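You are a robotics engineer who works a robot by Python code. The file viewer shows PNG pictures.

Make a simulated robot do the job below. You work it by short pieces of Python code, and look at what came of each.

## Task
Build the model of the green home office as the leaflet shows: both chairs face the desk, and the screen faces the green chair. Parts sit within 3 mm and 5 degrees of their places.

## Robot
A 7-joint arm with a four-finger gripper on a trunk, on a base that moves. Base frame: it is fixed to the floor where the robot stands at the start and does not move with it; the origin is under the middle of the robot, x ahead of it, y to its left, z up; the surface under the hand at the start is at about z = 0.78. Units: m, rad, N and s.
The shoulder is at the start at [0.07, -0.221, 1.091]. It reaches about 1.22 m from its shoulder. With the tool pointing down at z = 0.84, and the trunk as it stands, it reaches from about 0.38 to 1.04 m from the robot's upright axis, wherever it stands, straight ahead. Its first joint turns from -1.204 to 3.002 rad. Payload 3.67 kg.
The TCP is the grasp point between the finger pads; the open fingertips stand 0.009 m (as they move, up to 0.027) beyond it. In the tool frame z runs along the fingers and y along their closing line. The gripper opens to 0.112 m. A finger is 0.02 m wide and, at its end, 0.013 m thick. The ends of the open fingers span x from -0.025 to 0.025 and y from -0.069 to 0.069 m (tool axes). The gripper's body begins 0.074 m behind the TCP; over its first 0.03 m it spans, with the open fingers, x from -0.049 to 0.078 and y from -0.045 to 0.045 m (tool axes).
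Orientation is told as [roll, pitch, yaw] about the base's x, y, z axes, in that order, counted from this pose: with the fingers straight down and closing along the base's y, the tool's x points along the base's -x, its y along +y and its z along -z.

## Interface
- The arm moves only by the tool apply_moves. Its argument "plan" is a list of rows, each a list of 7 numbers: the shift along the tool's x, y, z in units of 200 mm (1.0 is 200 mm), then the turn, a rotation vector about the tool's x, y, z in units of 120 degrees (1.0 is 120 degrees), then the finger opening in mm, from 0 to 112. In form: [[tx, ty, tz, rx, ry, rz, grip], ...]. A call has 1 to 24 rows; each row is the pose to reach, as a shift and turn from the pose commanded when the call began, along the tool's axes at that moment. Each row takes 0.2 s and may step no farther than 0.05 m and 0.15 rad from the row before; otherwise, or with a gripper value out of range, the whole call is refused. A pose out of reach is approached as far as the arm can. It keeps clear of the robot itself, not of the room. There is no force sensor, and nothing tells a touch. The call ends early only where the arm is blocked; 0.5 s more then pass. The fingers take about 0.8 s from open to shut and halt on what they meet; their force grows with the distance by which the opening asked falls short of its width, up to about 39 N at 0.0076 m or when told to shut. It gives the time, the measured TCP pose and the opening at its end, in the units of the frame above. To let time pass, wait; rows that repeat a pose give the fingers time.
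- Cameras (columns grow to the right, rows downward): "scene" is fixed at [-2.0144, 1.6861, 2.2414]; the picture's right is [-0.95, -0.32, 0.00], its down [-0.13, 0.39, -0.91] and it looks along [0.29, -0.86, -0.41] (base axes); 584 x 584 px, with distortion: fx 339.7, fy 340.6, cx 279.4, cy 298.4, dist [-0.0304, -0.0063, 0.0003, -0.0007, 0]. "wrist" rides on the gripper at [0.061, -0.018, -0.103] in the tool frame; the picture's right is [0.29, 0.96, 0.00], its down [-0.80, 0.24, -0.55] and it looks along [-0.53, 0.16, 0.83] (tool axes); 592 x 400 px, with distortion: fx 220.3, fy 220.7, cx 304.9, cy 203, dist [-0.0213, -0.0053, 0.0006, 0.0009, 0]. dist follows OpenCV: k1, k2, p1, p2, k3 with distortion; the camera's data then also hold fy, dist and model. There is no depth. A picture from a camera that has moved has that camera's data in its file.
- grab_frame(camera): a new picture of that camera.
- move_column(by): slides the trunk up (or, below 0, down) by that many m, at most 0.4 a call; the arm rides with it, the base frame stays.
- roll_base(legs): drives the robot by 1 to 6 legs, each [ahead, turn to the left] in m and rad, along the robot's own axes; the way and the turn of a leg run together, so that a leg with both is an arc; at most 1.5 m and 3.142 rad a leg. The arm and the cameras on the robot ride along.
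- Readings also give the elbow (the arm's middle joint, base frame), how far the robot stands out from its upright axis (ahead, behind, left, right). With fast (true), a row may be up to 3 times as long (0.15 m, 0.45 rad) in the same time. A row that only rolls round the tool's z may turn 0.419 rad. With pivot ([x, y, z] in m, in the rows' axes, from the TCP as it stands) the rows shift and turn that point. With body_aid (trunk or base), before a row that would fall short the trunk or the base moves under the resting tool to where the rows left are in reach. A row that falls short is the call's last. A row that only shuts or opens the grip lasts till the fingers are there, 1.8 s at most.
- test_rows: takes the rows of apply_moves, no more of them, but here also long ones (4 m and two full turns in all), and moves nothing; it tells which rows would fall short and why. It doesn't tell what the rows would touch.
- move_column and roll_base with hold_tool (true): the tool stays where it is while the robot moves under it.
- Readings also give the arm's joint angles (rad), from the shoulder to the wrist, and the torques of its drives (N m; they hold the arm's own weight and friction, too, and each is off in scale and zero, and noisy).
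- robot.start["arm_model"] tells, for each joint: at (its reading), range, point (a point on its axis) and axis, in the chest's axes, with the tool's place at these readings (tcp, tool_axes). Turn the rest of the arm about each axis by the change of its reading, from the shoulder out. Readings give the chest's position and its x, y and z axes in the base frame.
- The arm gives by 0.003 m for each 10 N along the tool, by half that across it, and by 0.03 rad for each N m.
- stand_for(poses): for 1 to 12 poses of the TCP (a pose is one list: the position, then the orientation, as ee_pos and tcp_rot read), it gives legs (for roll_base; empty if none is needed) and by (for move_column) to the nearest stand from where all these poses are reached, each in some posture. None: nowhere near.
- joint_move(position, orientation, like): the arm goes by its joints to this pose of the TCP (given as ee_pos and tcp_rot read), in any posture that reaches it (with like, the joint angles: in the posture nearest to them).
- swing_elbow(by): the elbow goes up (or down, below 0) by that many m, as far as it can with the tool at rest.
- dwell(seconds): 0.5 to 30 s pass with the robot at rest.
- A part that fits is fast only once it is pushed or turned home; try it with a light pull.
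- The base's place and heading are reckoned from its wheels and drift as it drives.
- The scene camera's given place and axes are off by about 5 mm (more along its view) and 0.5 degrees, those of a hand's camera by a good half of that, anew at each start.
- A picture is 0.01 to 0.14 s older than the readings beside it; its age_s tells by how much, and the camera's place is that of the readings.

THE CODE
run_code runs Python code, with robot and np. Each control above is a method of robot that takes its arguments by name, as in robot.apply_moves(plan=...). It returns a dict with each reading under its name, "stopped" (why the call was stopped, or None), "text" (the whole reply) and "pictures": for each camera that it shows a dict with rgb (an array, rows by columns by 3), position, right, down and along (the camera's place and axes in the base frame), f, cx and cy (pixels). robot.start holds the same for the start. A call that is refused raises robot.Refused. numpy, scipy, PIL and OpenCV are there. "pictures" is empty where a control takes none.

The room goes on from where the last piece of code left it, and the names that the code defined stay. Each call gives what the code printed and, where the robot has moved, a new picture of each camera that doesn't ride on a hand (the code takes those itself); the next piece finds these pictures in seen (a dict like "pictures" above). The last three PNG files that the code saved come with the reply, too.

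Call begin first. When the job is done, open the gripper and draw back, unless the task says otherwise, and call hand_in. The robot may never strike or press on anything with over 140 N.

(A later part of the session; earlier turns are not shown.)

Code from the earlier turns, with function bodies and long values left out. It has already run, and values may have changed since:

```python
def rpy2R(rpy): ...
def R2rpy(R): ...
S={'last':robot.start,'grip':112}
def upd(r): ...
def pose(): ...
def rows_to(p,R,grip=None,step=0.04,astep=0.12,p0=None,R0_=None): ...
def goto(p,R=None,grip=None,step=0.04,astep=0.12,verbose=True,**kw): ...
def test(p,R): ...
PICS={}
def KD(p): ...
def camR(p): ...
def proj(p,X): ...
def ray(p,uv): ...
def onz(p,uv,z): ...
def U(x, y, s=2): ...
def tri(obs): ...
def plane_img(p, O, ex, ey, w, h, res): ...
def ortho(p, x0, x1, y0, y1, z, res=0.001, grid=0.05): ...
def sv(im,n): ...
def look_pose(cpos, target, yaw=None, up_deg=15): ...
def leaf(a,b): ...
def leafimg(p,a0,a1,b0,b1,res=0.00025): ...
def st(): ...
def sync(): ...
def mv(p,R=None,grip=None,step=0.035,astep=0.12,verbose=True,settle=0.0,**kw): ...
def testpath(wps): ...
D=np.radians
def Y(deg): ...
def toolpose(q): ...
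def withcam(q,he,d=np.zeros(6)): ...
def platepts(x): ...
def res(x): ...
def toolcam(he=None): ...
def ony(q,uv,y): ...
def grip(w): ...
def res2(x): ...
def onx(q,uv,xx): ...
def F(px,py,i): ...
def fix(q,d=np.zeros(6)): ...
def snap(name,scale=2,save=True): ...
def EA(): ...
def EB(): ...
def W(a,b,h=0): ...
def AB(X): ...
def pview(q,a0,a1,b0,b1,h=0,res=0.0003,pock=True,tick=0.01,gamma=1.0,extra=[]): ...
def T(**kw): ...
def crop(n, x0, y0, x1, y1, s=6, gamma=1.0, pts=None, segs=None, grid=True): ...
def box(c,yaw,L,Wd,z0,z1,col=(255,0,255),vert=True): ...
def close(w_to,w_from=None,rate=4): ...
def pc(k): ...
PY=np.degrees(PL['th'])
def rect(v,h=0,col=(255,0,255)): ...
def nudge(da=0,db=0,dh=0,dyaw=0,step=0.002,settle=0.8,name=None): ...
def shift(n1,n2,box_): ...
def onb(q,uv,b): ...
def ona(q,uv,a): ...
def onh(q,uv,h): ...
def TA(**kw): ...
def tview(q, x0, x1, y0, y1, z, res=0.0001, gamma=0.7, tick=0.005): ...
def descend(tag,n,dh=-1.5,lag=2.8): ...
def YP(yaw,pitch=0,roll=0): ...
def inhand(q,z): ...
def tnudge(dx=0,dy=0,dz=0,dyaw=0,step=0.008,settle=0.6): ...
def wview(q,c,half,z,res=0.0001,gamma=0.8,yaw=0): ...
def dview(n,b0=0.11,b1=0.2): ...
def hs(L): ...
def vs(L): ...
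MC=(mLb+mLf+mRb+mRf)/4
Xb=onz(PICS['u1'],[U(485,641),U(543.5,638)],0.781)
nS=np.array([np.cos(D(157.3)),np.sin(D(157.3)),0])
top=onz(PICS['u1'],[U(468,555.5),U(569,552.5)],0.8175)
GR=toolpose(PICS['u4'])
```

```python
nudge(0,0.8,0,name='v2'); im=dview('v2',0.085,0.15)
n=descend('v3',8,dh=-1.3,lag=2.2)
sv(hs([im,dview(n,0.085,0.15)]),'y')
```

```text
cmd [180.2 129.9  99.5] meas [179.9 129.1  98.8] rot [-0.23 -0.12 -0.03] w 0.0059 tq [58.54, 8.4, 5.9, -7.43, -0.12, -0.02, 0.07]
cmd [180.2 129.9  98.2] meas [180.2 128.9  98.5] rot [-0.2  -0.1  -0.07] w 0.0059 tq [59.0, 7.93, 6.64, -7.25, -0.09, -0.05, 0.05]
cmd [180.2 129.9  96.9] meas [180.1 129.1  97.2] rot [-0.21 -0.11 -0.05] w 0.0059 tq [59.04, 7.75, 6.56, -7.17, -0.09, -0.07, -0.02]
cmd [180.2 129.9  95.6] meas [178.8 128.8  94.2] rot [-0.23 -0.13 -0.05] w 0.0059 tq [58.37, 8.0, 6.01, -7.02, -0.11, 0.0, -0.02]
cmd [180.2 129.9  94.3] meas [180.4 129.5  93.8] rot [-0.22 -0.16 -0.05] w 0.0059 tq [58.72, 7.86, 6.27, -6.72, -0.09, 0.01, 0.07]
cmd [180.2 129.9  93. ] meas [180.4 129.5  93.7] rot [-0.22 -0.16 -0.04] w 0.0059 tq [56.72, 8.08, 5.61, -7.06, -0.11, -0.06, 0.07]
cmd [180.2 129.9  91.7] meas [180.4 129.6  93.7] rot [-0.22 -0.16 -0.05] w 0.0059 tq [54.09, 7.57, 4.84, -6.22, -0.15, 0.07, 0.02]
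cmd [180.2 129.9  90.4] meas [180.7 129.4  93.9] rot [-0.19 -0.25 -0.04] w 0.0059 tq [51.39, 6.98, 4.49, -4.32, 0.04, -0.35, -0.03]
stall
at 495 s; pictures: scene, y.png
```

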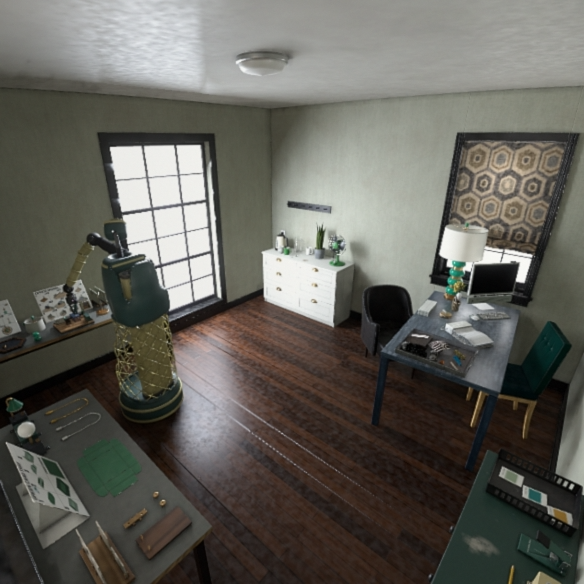

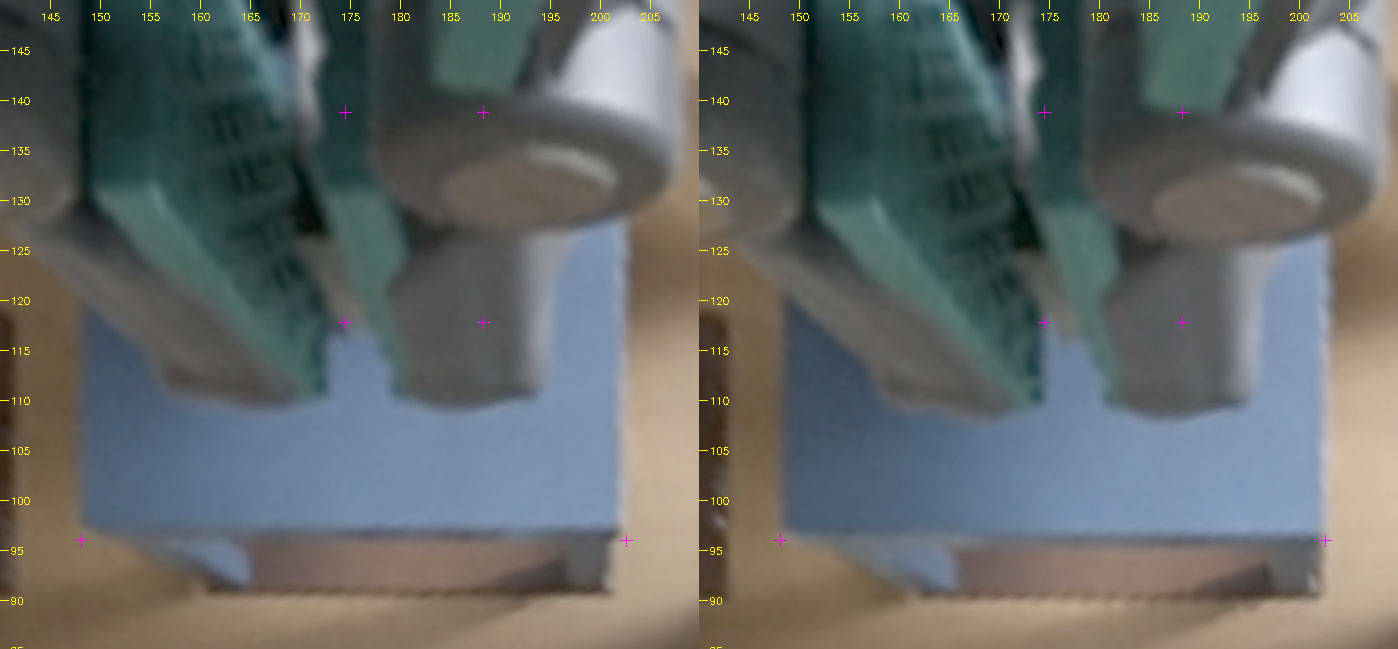

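```python
nudge(0,0,3)
grip(10); grip(44); snap('v4',save=False)
nudge(0,0,40,step=0.015,settle=0)
mv(W(0.18,0.10,0.15),verbose=False); grip(80)
mv(W(0.185,0.085,0.115),YP(PY-10,-25),step=0.02,settle=0.7); snap('v5')
sv(hs([dview('v4',0.1,0.16),crop('v5',500,330,700,570,s=6,gamma=0.7)]),'y')
```

```text
cmd [180.2 129.9  93.4] meas [181.2 129.4  93.8] rot [-0.25 -0.14 -0.07] w 0.0059 tq [56.91, 8.06, 5.23, -7.0, -0.12, -0.06, 0.02]
grip 10 -> 0.0099
grip 44 -> 0.0439
cmd [180.2 129.9 133.4] meas [180.3 129.4 131.4] rot [-0.25 -0.14 -0.07] w 0.0439 tq [57.76, 8.36, 6.43, -7.08, -0.2, 0.04, 0.02]
grip 80 -> 0.0798
at [ 0.5701 -0.2757  0.9192] [-0.003 -0.438 -0.57 ] err mm [-0.5  0.2 -0.1] rot [-0.18  0.    0.35] w 0.0798 lean [0.0002, -0.0001]
at 505 s; pictures: scene, v5.png, y.png
```

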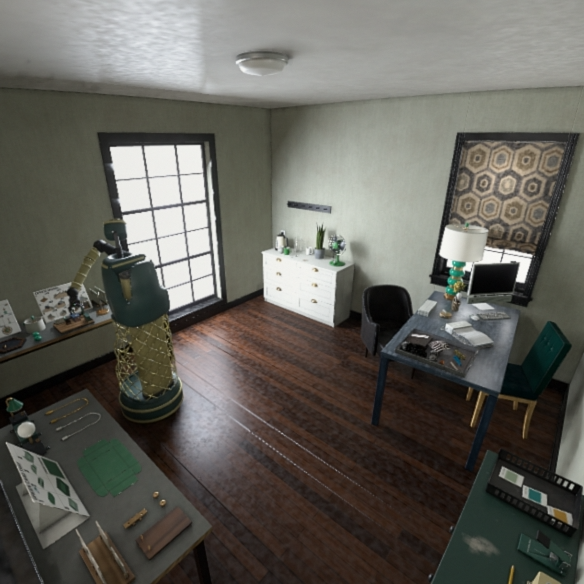

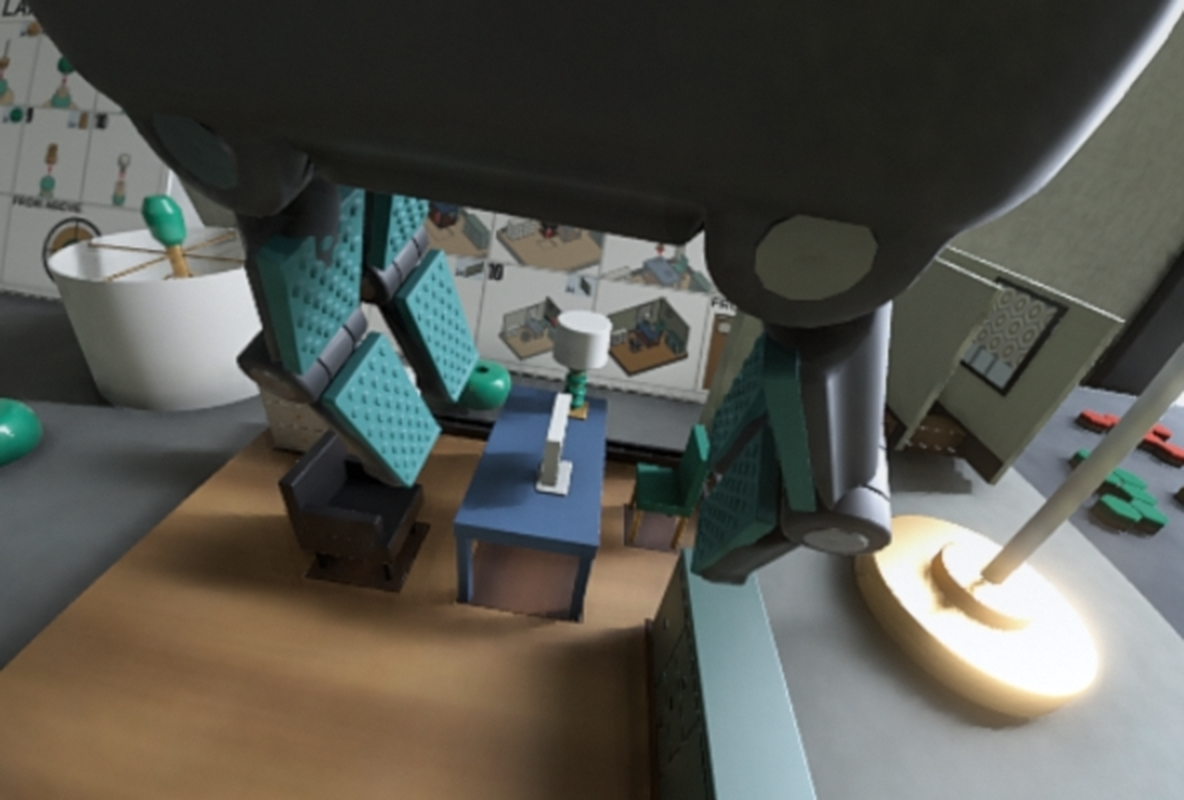

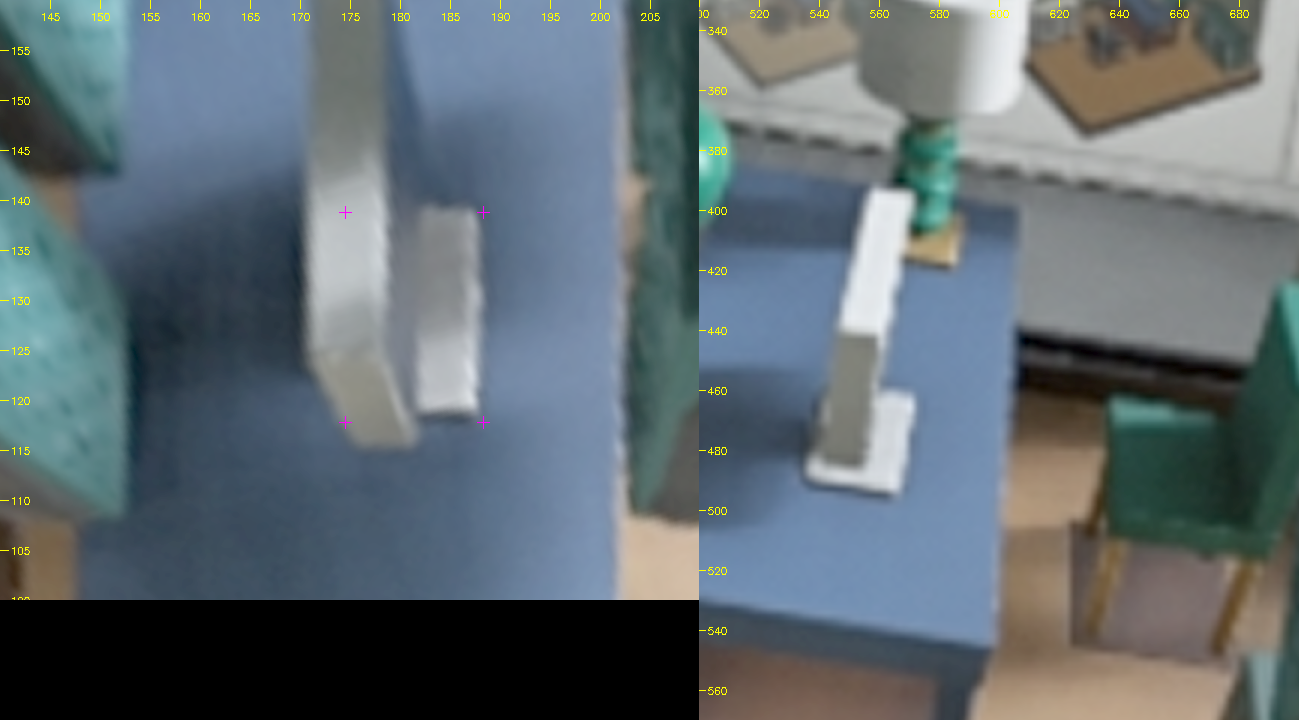

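```python
mv(W(0.2,0.06,0.2),Y(PY),grip=112,verbose=False)
mv(W(0.25,0.10,0.30),Y(PY),verbose=False)
mv(W(0.44,0.27,0.30),Y(PY-15),settle=0.7); snap('w0'); st()
mv(W(0.55,0.30,0.27),Y(PY+15),settle=0.7); snap('w1'); st()
mv(W(0.36,0.24,0.30),Y(PY-60),settle=0.7); snap('w2'); st()
```

```text
at [ 0.6376 -0.5813  1.1039] [ 0.002  0.002 -0.667] err mm [-3.3  1.7 -0.4] rot [ 0.16  0.02 -0.14] w 0.1123 lean [0.0001, -0.0005]
q [1.977, 0.567, 1.133, 1.831, -1.285, -1.288, 1.545] elbow [0.3132, -0.9181, 1.4485] chest [-0.037, -0.3304, 1.2829] [0.0001, -0.0005, 1.0] base [-0.0364, -0.3278, -0.264] tq [62.16, -1.99, 14.03, -4.64, -0.05, 0.07, 0.0]
at [ 0.6227 -0.6962  1.075 ] [-0.003  0.002 -0.142] err mm [-2.6 -0.3  0.7] rot [-0.15  0.14 -0.06] w 0.1123 lean [0.0001, -0.0007]
q [1.936, 0.747, 1.114, 1.838, -1.361, -1.314, 0.874] elbow [0.2525, -0.978, 1.4104] chest [-0.0364, -0.3306, 1.284] [0.0001, -0.0007, 1.0] base [-0.0364, -0.3278, -0.264] tq [60.46, -4.4, 14.03, -3.38, -0.04, -0.12, -0.01]
at [ 0.6425 -0.4973  1.1065] [ 0.001 -0.001 -1.45 ] err mm [-2.1  0.3  2.2] rot [-0.05 -0.06  0.  ] w 0.1123 lean [0.0001, -0.0004]
q [2.016, 0.415, 1.105, 1.815, -1.223, -1.227, 2.428] elbow [0.3563, -0.8533, 1.4756] chest [-0.0362, -0.3306, 1.2829] [0.0001, -0.0004, 1.0] base [-0.0364, -0.3278, -0.264] tq [63.01, -0.31, 13.46, -5.17, -0.04, -0.03, -0.05]
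at 516 s; pictures: scene, w0.png, w1.png, w2.png
```

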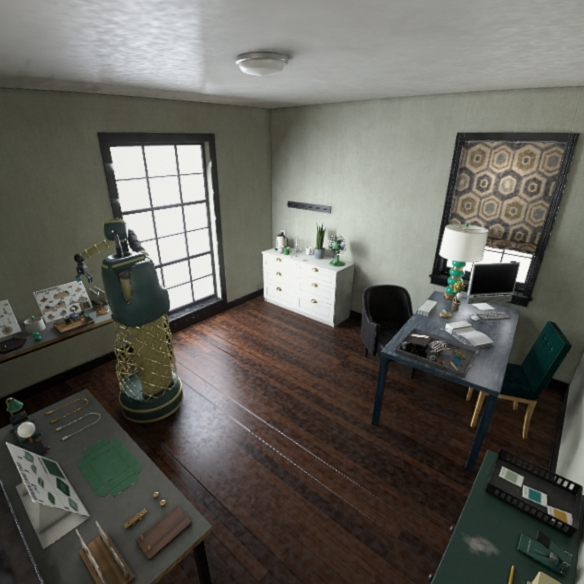

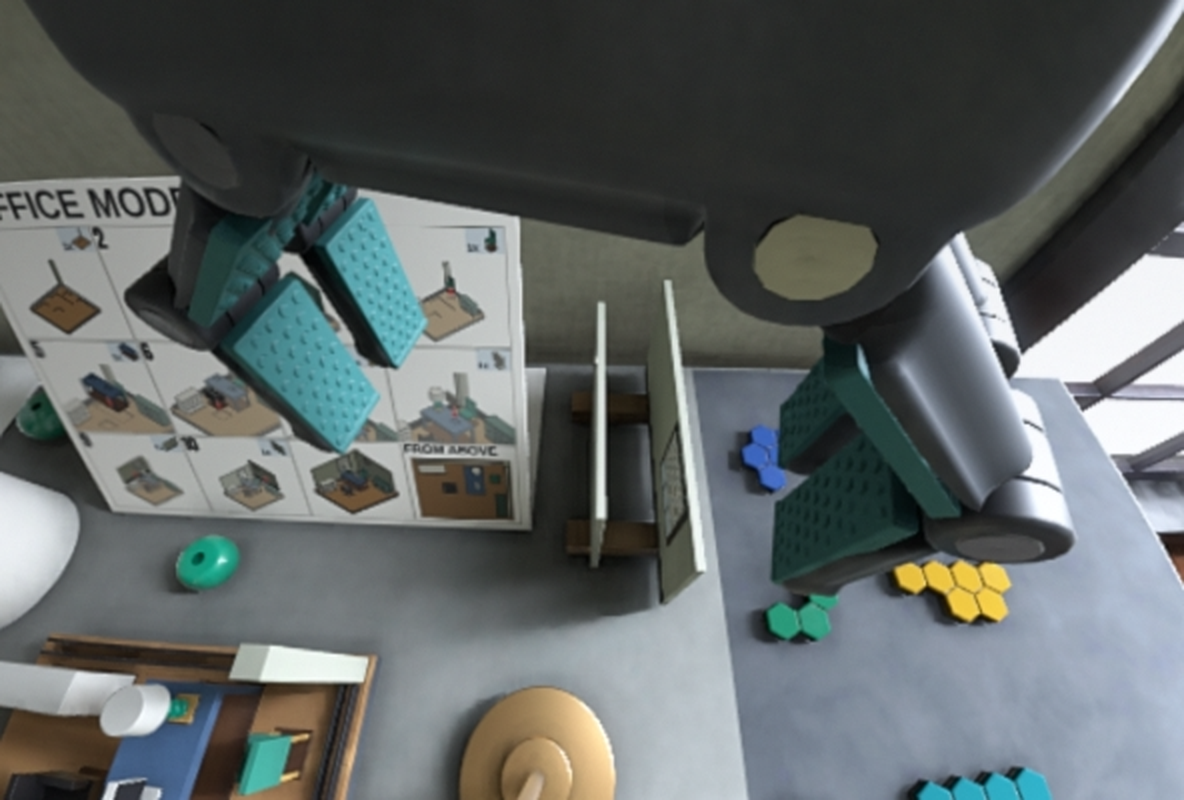

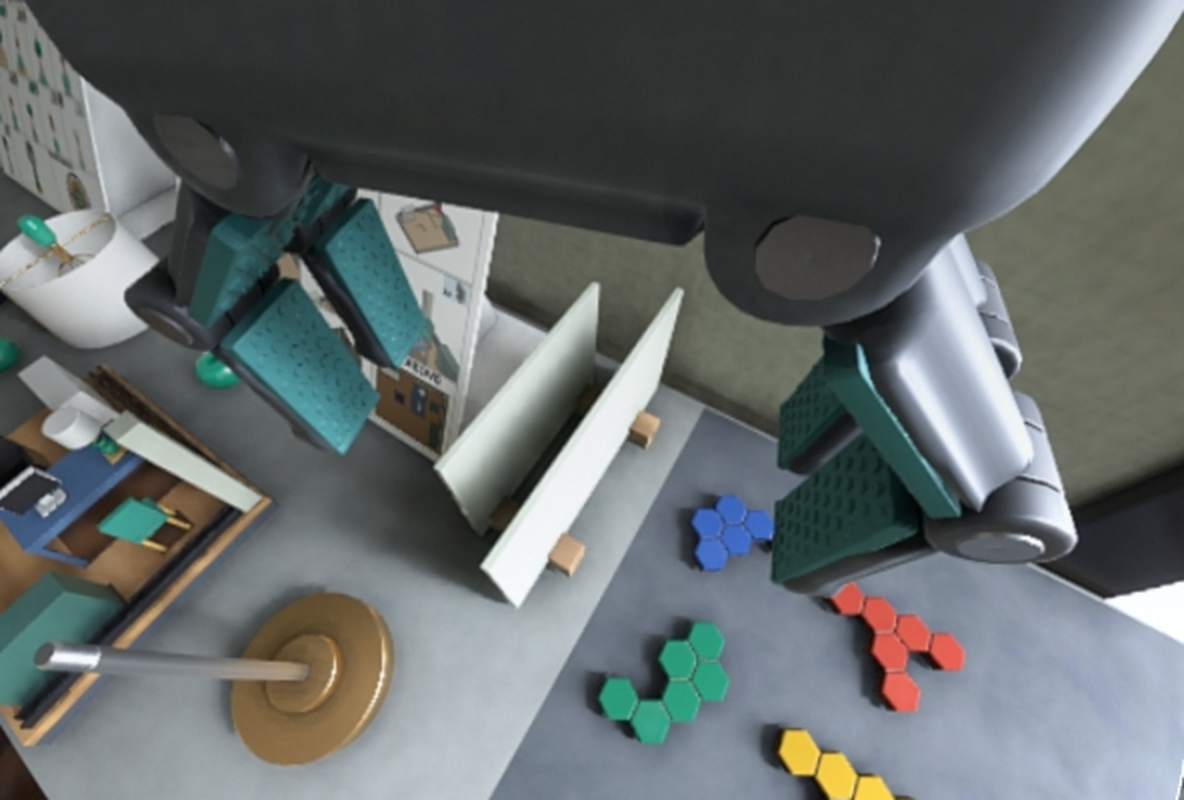

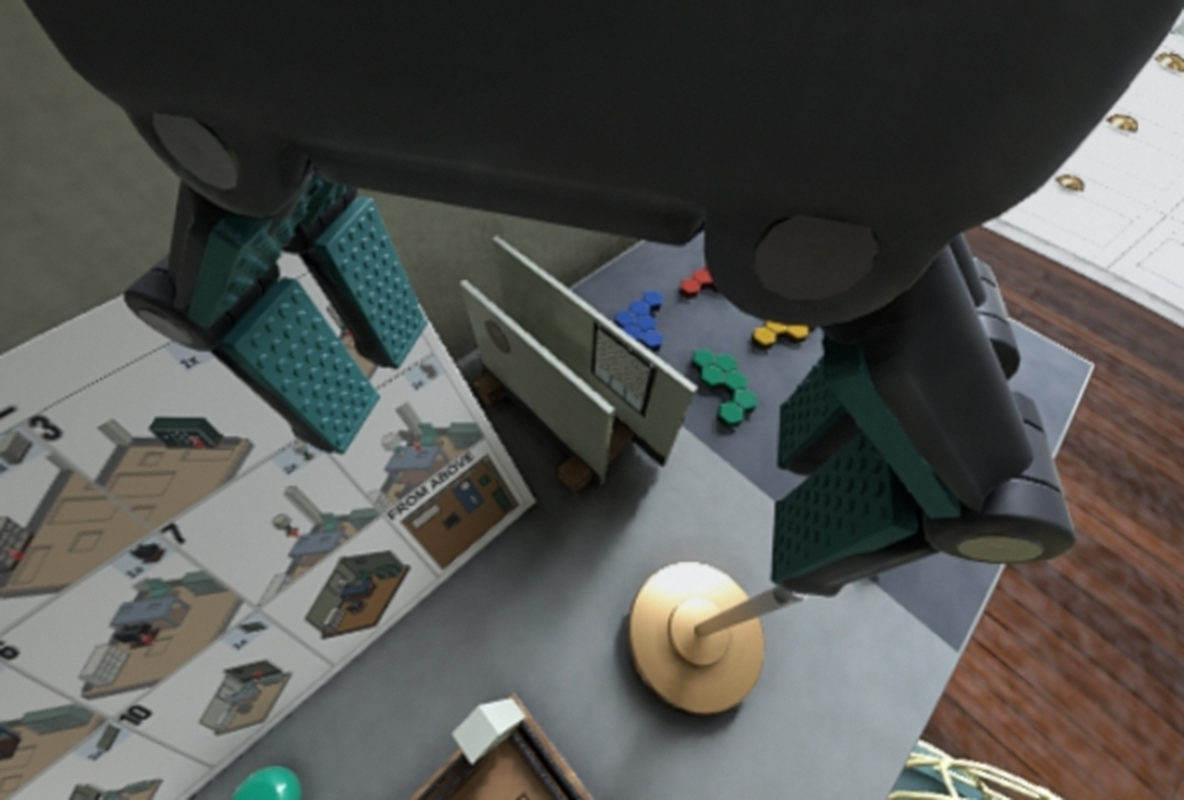

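```python
print('window wall top near/far, bottom near')
Wn=TA(w0=(702,570),w1=(484,567),w2=(695,389)); Wf=TA(w0=(668,281),w1=(680,289),w2=(496,238)); Wb=TA(w0=(666,602),w1=(518,606),w2=(664,464))
print('clock wall')
Cn=TA(w0=(602,519),w1=(437,467),w2=(612,409)); Cf=TA(w0=(602,303),w1=(596,283),w2=(464,283)); Cb=TA(w0=(594,567),w1=(481,534),w2=(602,483))
print('leaflet BR, rod'); TA(w0=(531,529),w2=(537,503)); TA(w1=(43,657),w2=(795,593))
print(np.round(1000*ona(PICS['w0'],[U(519,216)],0.380),1))
print('table back edge',np.round(1000*onh(PICS['w0'],[U(690,368),U(1058,379)],-0.023),1))
sv(hs([crop('w0',540,270,730,620,s=5,gamma=0.6),crop('w2',450,225,710,500,s=5,gamma=0.6)]),'x')
```

```text
window wall top near/far, bottom near
[514.5 265.9 124.8] [ 0.6079 -0.6499  0.9291] [0.7, 0.7, 0.2]
[517.4 514.1 123.4] [ 0.835  -0.7499  0.9277] [1.0, 0.4, 0.6]
[516.5 267.7 -16.3] [ 0.6087 -0.6525  0.7879] [0.8, 0.6, 0.6]
clock wall
[455.6 296.  126.2] [ 0.6587 -0.6075  0.9304] [1.7, 1.1, 0.6]
[457.2 484.9 123.3] [ 0.8318 -0.6831  0.9275] [0.8, 0.9, 0.5]
[455.2 296.8 -16.8] [ 0.6596 -0.6075  0.7875] [1.2, 0.4, 0.8]
leaflet BR, rod
[395.2 328.9 -20.6] [ 0.7126 -0.5648  0.7836] [0.6, 0.6]
[413.8 148.5 191.1] [ 0.5394 -0.5113  0.9954] [1.1, 1.1]
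[[380.  571.3 148.2]]
table back edge [[ 569.3  525.2  -23. ]
 [1013.4  517.5  -23. ]]
at 516 s; pictures: x.png
```

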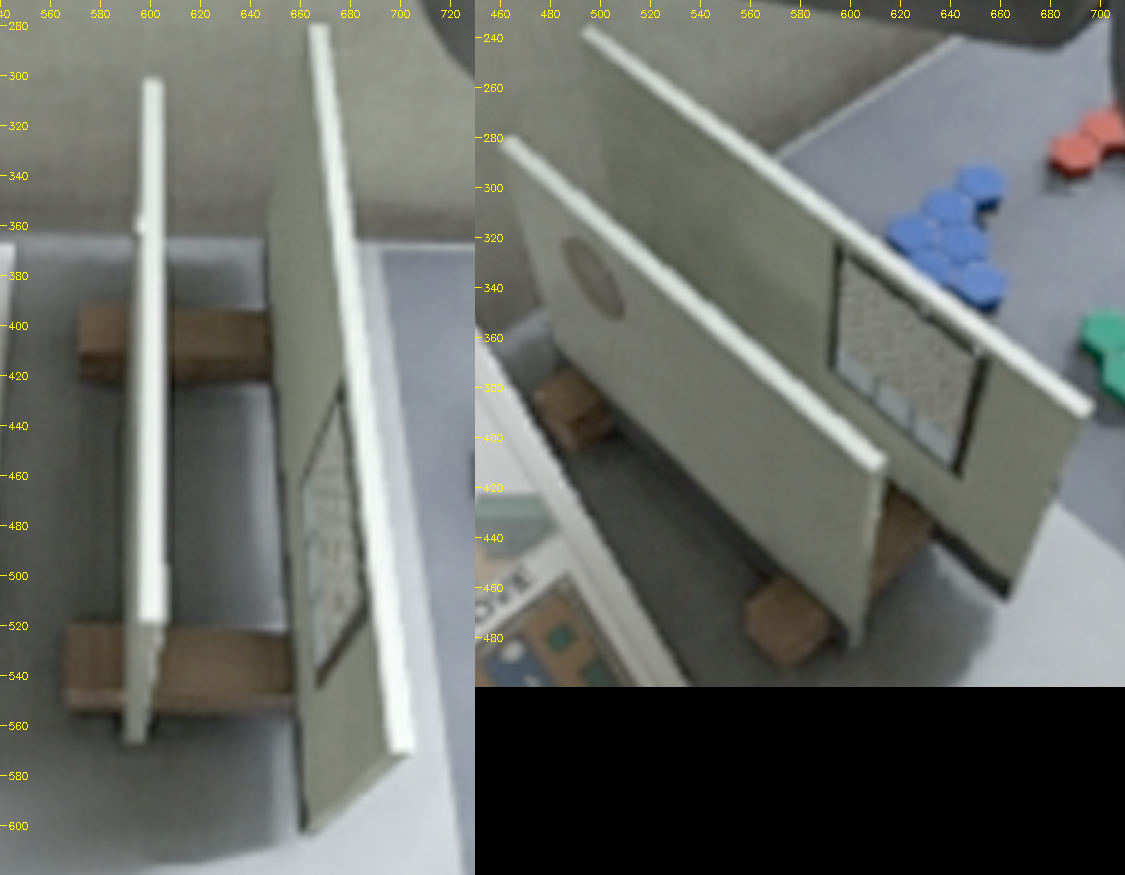

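```python
print('window frame',np.round(1000*ona(PICS['w2'],[U(595,322),U(655,368),U(645,415),U(592,372)],0.5125),1))
mv(W(0.25,0.12,0.30),Y(PY),grip=100,verbose=False)
mv(W(0.16,0.15,0.25),Y(PY+90),verbose=False)
mv(W(0.185,0.192,0.165),Y(PY+90),step=0.02,settle=0.7); snap('x0',save=False)
mv(W(0.07,0.192,0.165),step=0.03,verbose=False)
mv(W(0.02,0.192,0.10),step=0.02,settle=0.7); snap('x1',save=False)
sv(pview(PICS['x0'],0.09,0.29,0.18,0.24,res=0.00016,gamma=0.5,tick=0.005,pock=False,h=0.005),'x')
sv(pview(PICS['x1'],-0.02,0.12,0.18,0.24,res=0.00012,gamma=0.5,tick=0.005,pock=False,h=0.005),'y')
print(np.round(1000*AB(PICS['x0']['position']),1),np.round(1000*AB(PICS['x1']['position']),1))
```

```text
window frame [[512.5 370.8 118. ]
 [512.5 302.6 117.4]
 [512.5 301.3  45.5]
 [512.5 371.8  44.2]]
at [ 0.6689 -0.3186  0.9721] [ 0.    -0.004  1.169] err mm [-0.2 -0.8  2.8] rot [ 0.21 -0.09  0.06] w 0.1001 lean [0.0002, -0.0002]
at [ 0.7327 -0.165   0.9033] [-0.003  0.001  1.17 ] err mm [-1.  1. -1.] rot [-0.12 -0.14  0.12] w 0.1001 lean [0.0002, 0.0]
[242.  211.5 267.3] [ 75.2 209.8 199. ]
at 527 s; pictures: scene, x.png, y.png
```

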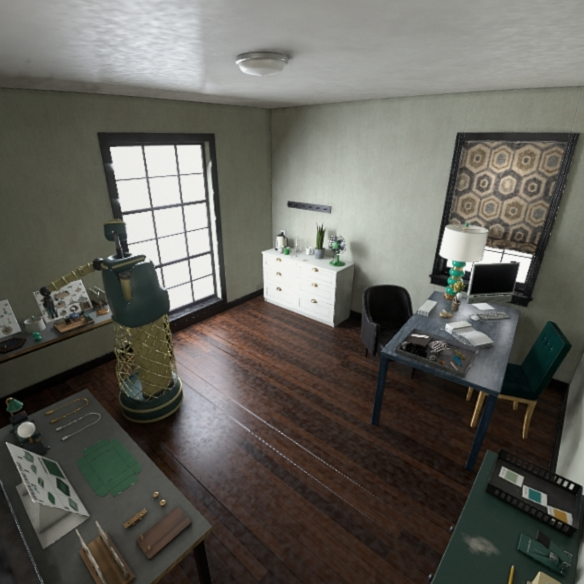

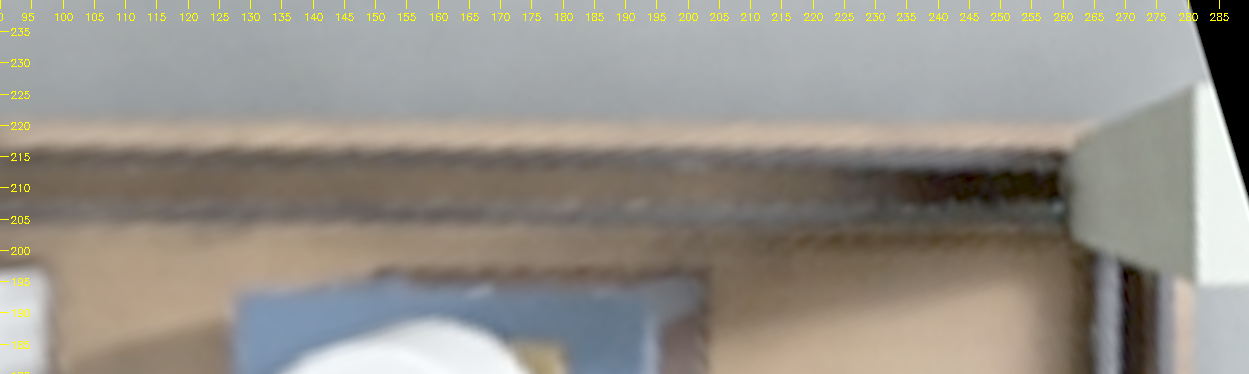

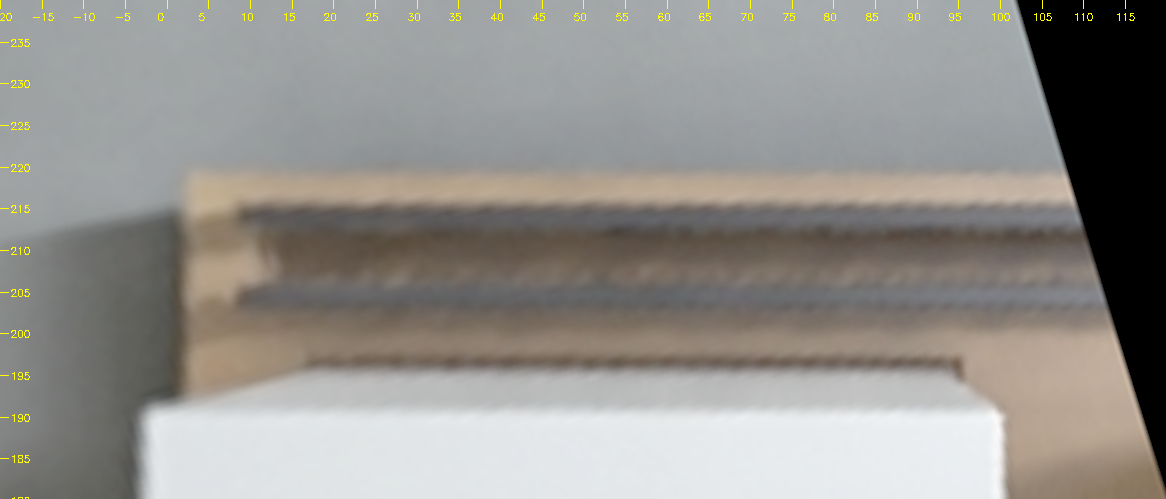

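```python
mv(W(0.05,0.15,0.2),step=0.03,verbose=False)
mv(W(0.2,0.08,0.2),Y(PY),verbose=False)
mv(W(0.252,0.075,0.11),step=0.025,settle=0.7); snap('x2',save=False)
print(np.round(1000*AB(PICS['x2']['position']),1))
im=pview(PICS['x2'],0.24,0.30,-0.01,0.22,res=0.00018,gamma=0.5,tick=0.005,pock=False,h=0.005)
sv(np.ascontiguousarray(im),'x')
mv(W(0.25,0.08,0.28),verbose=False)
mv(W(0.50,0.25,0.28),verbose=False)
mv(W(0.516,0.33,0.22),grip=60,verbose=False)
mv(W(0.5155,0.33,0.17),step=0.02,settle=0.7); snap('x3'); st()
sv(pview(PICS['x3'],0.44,0.56,0.25,0.53,res=0.00022,gamma=0.8,tick=0.01,pock=False,h=0.1245),'y')
```

```text
at [ 0.5339 -0.3323  0.9139] [ 0.002 -0.001 -0.399] err mm [-1.3  1.3 -0.4] rot [ 0.08 -0.1   0.22] w 0.1001 lean [0.0002, -0.0002]
[270.7  16.8 209.4]
at [ 0.6673 -0.6758  0.973 ] [ 0.002 -0.001 -0.399] err mm [ 0.8  0.2 -1.3] rot [ 0.08 -0.1   0.22] w 0.06 lean [0.0002, -0.0005]
q [1.792, 0.649, 1.1, 1.721, -1.436, -1.215, 1.138] elbow [0.3101, -0.9504, 1.3568] chest [-0.0359, -0.3305, 1.2788] [0.0002, -0.0005, 1.0] base [-0.0364, -0.3278, -0.264] tq [64.85, -2.54, 14.41, -2.3, -0.07, -0.13, 0.04]
at 541 s; pictures: scene, x.png, x3.png, y.png
```

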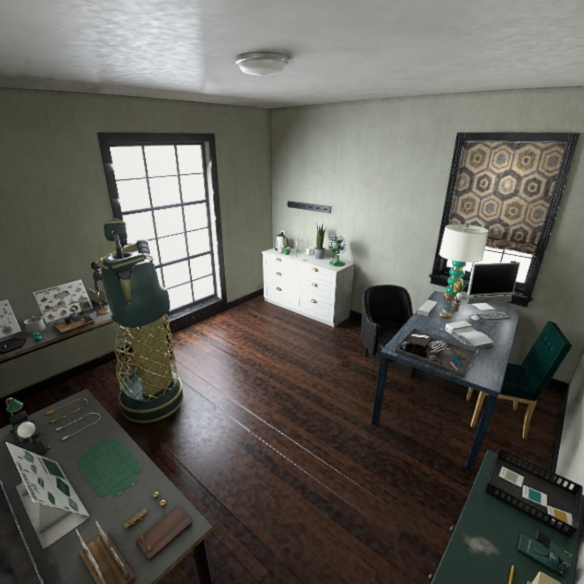

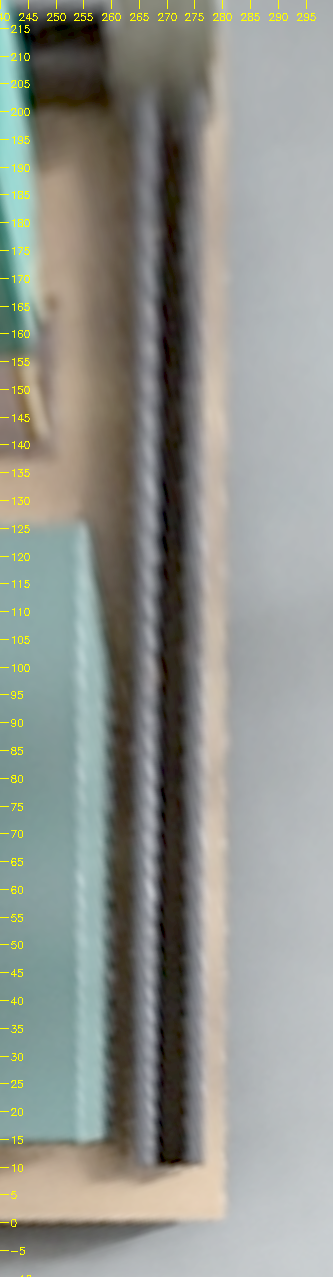

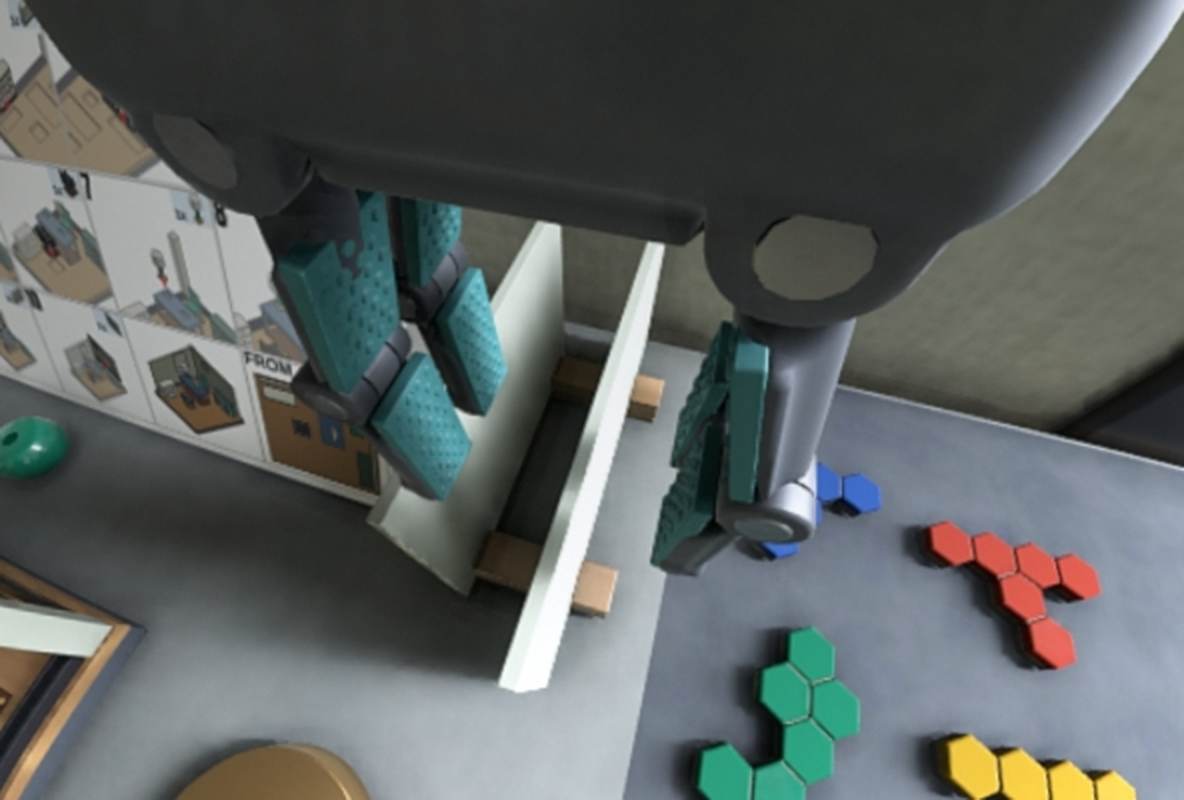

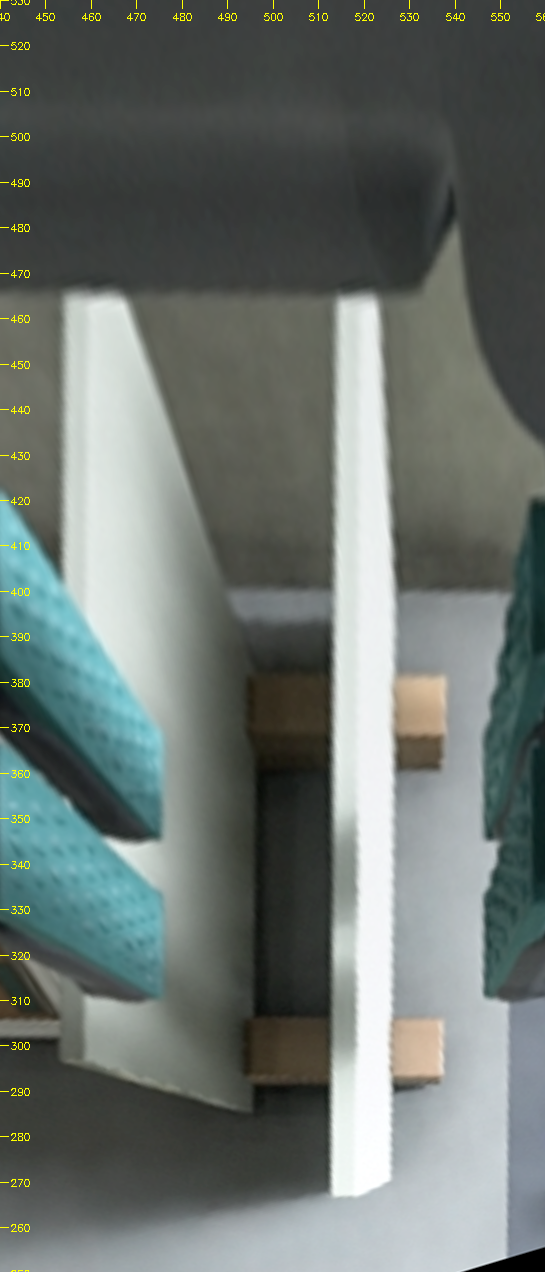

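```python
print(testpath([(W(0.5158,0.352,0.128),Y(PY-0.2)),(W(0.5158,0.352,0.37),Y(PY)),(W(0.33,0.17,0.37),Y(PY)),(W(0.25,0.17,0.37),Y(PY+90)),(W(0.17,0.21,0.30),Y(PY+90)),(W(0.176,0.21,0.135),Y(PY+90))]))
mv(W(0.5158,0.352,0.165),Y(PY-0.2),grip=30,step=0.015,verbose=False)
mv(W(0.5158,0.352,0.129),step=0.008,settle=0.7); snap('y0',save=False)
q=PICS['y0']; zt=inhand(q,[W(0.516,0.35,0.1245)])[0,2]; print(zt,np.round(1000*AB(toolpose(q)[0]),1))
sv(hs([tview(q,-0.10,0.10,-0.025,0.025,z,res=0.00016,gamma=1.3) for z in (zt,zt+0.141)]),'x')
```

```text
([1, 2, 3, 5, 6, 7], 'every row is in reach')
at [ 0.6872 -0.6856  0.9327] [ 0.002  0.001 -0.409] err mm [ 0.6 -0.7 -0.6] rot [ 0.13  0.01 -0.15] w 0.0302 lean [0.0001, -0.0005]
0.0046188399988178665 [515.3 352.8 129.1]
at 545 s; pictures: scene, x.png
```

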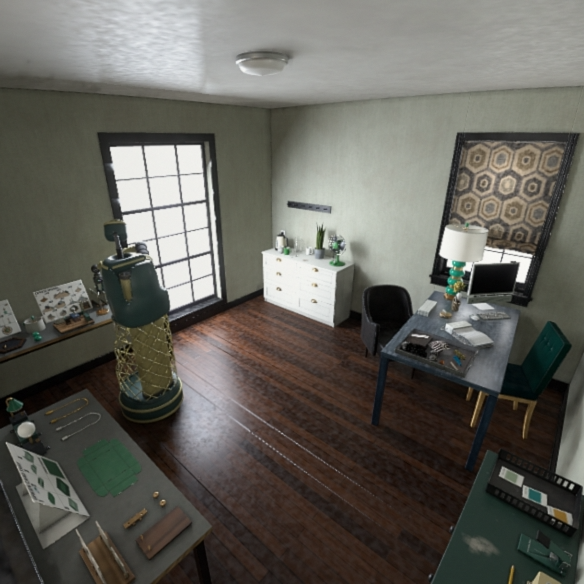

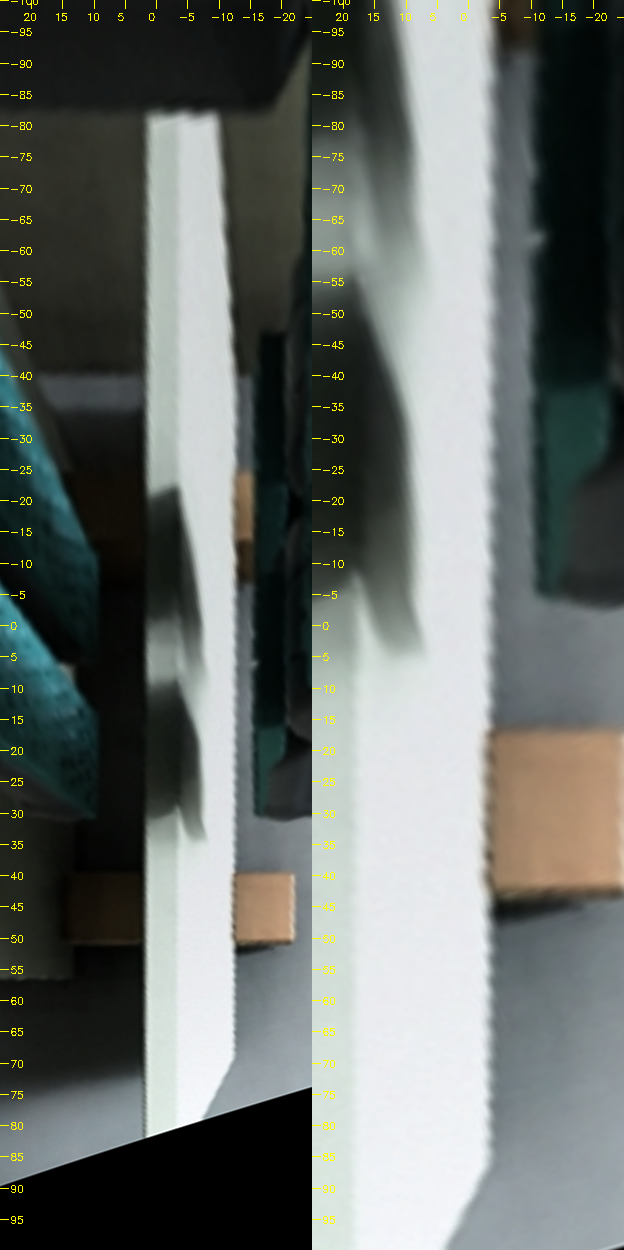

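```python
tnudge(0,-0.6,0,step=0.002)
close(0.0,rate=3.5); snap('y1',save=False); GR=toolpose(PICS['y1']); print(np.round(1000*AB(GR[0]),1),S['last']['joint torques'])
nudge(0,0,5,step=0.002,name='y2')
nudge(0,0,10,step=0.003,name='y3')
nudge(0,0,25,step=0.005,name='y4')
zb=AB(GR[0])[2]+0.0165; print(zb)
sv(hs([tview(PICS[n],-0.03,0.10,-0.02,0.015,zb,res=0.00012,gamma=1.3) for n in ('y1','y2','y3','y4')]),'x'); snap('y5')
```

```text
at [ 0.6864 -0.6858  0.9327] [ 0.002  0.001 -0.409] err mm [ 0.1 -0.4 -0.6] rot [ 0.13  0.01 -0.15] w 0.0302 lean [0.0002, -0.0005]
closed to 0.0 reads 0.0073
[516.5 352.2 128.8] [66.87, -1.91, 14.09, -2.25, -0.09, -0.02, 0.08]
cmd [516.4 352.  134. ] meas [516.9 351.5 133.9] rot [-0.02  0.02 -0.11] w 0.0073 tq [67.48, -1.83, 14.48, -2.26, -0.13, 0.06, 0.07]
cmd [516.4 352.  144. ] meas [515.9 352.2 143.1] rot [ 0.03  0.01 -0.12] w 0.0073 tq [67.43, -1.74, 14.23, -2.78, -0.26, 0.04, 0.09]
cmd [516.4 352.  169. ] meas [516.8 351.4 169.1] rot [-0.05 -0.02 -0.05] w 0.0073 tq [67.16, -1.96, 14.28, -3.08, -0.03, -0.16, 0.04]
0.14534058609519035
at 555 s; pictures: scene, x.png, y5.png
```

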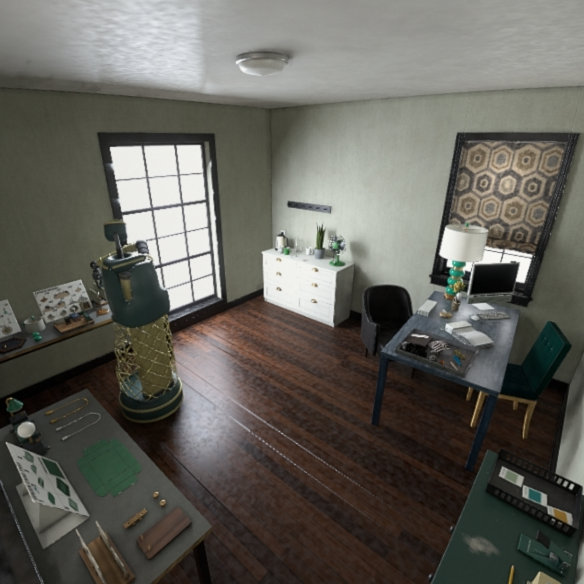

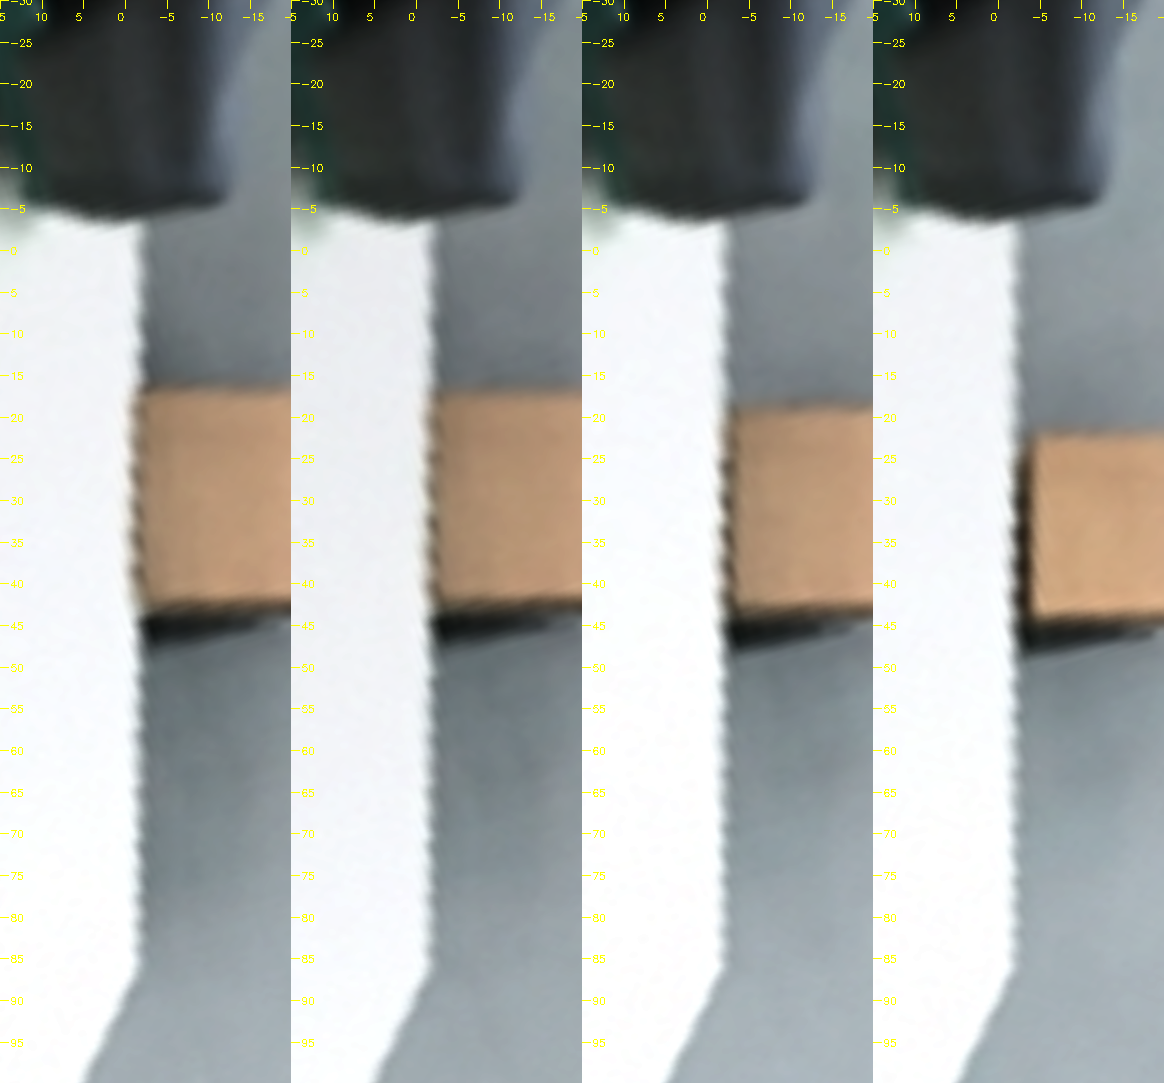

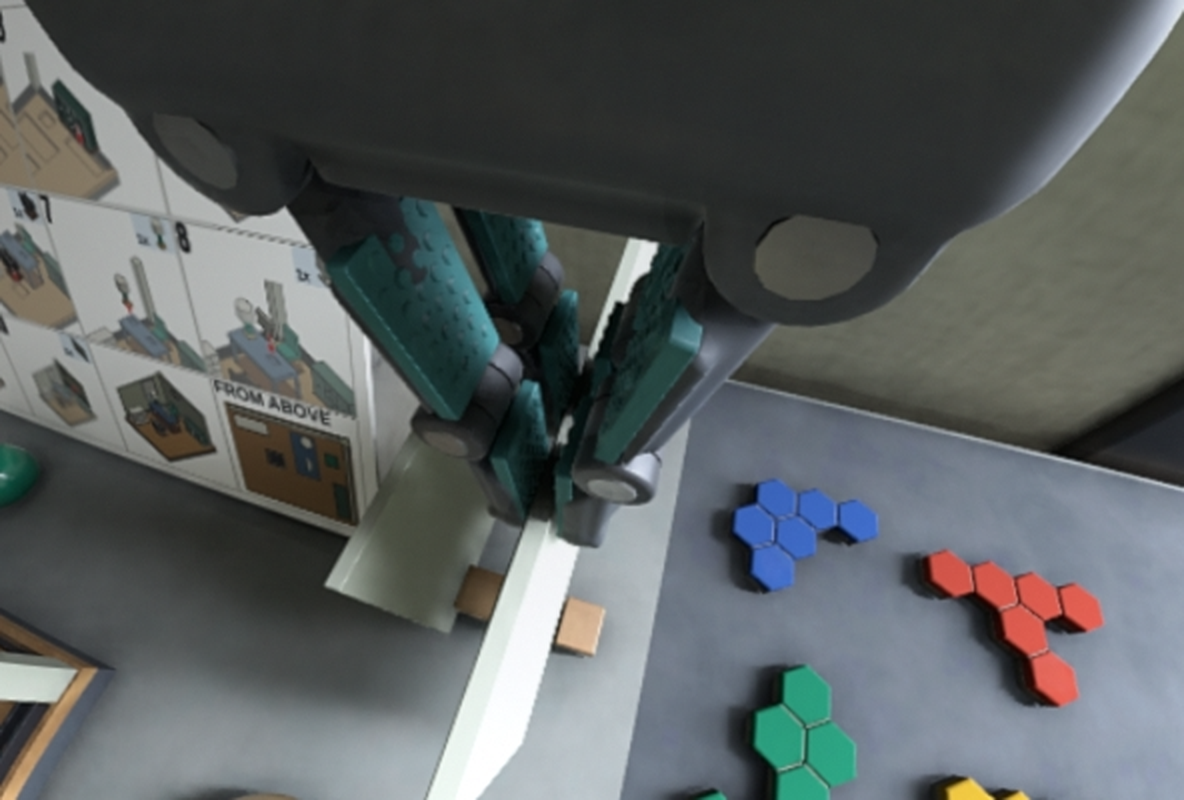

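```python
mv(W(0.5164,0.352,0.37),step=0.025,verbose=False)
mv(W(0.33,0.17,0.37),Y(PY),step=0.025,verbose=False)
mv(W(0.22,0.19,0.37),Y(PY+90),step=0.025,astep=0.08,verbose=False)
mv(W(0.170,0.2105,0.30),step=0.02,settle=0.7); snap('z0'); st()
sv(hs([tview(PICS[n],-0.10,0.10,-0.02,0.015,z,res=0.00016,gamma=1.3) for n in ('y4','z0') for z in (0.0045,zb)]),'x')
```

```text
at [ 0.6924 -0.3093  1.1032] [0.001 0.    1.166] err mm [ 0.4  2.  -1.1] rot [ 0.02  0.05 -0.11] w 0.0073 lean [0.0003, -0.0002]
q [1.785, 0.124, 1.4, 1.555, -1.354, -1.435, -0.035] elbow [0.4576, -0.7238, 1.3841] chest [-0.0357, -0.3284, 1.2784] [0.0003, -0.0002, 1.0] base [-0.0364, -0.3278, -0.264] tq [68.49, 1.69, 15.04, -3.41, 0.01, -0.07, 0.05]
at 566 s; pictures: scene, z0.png, x.png
```

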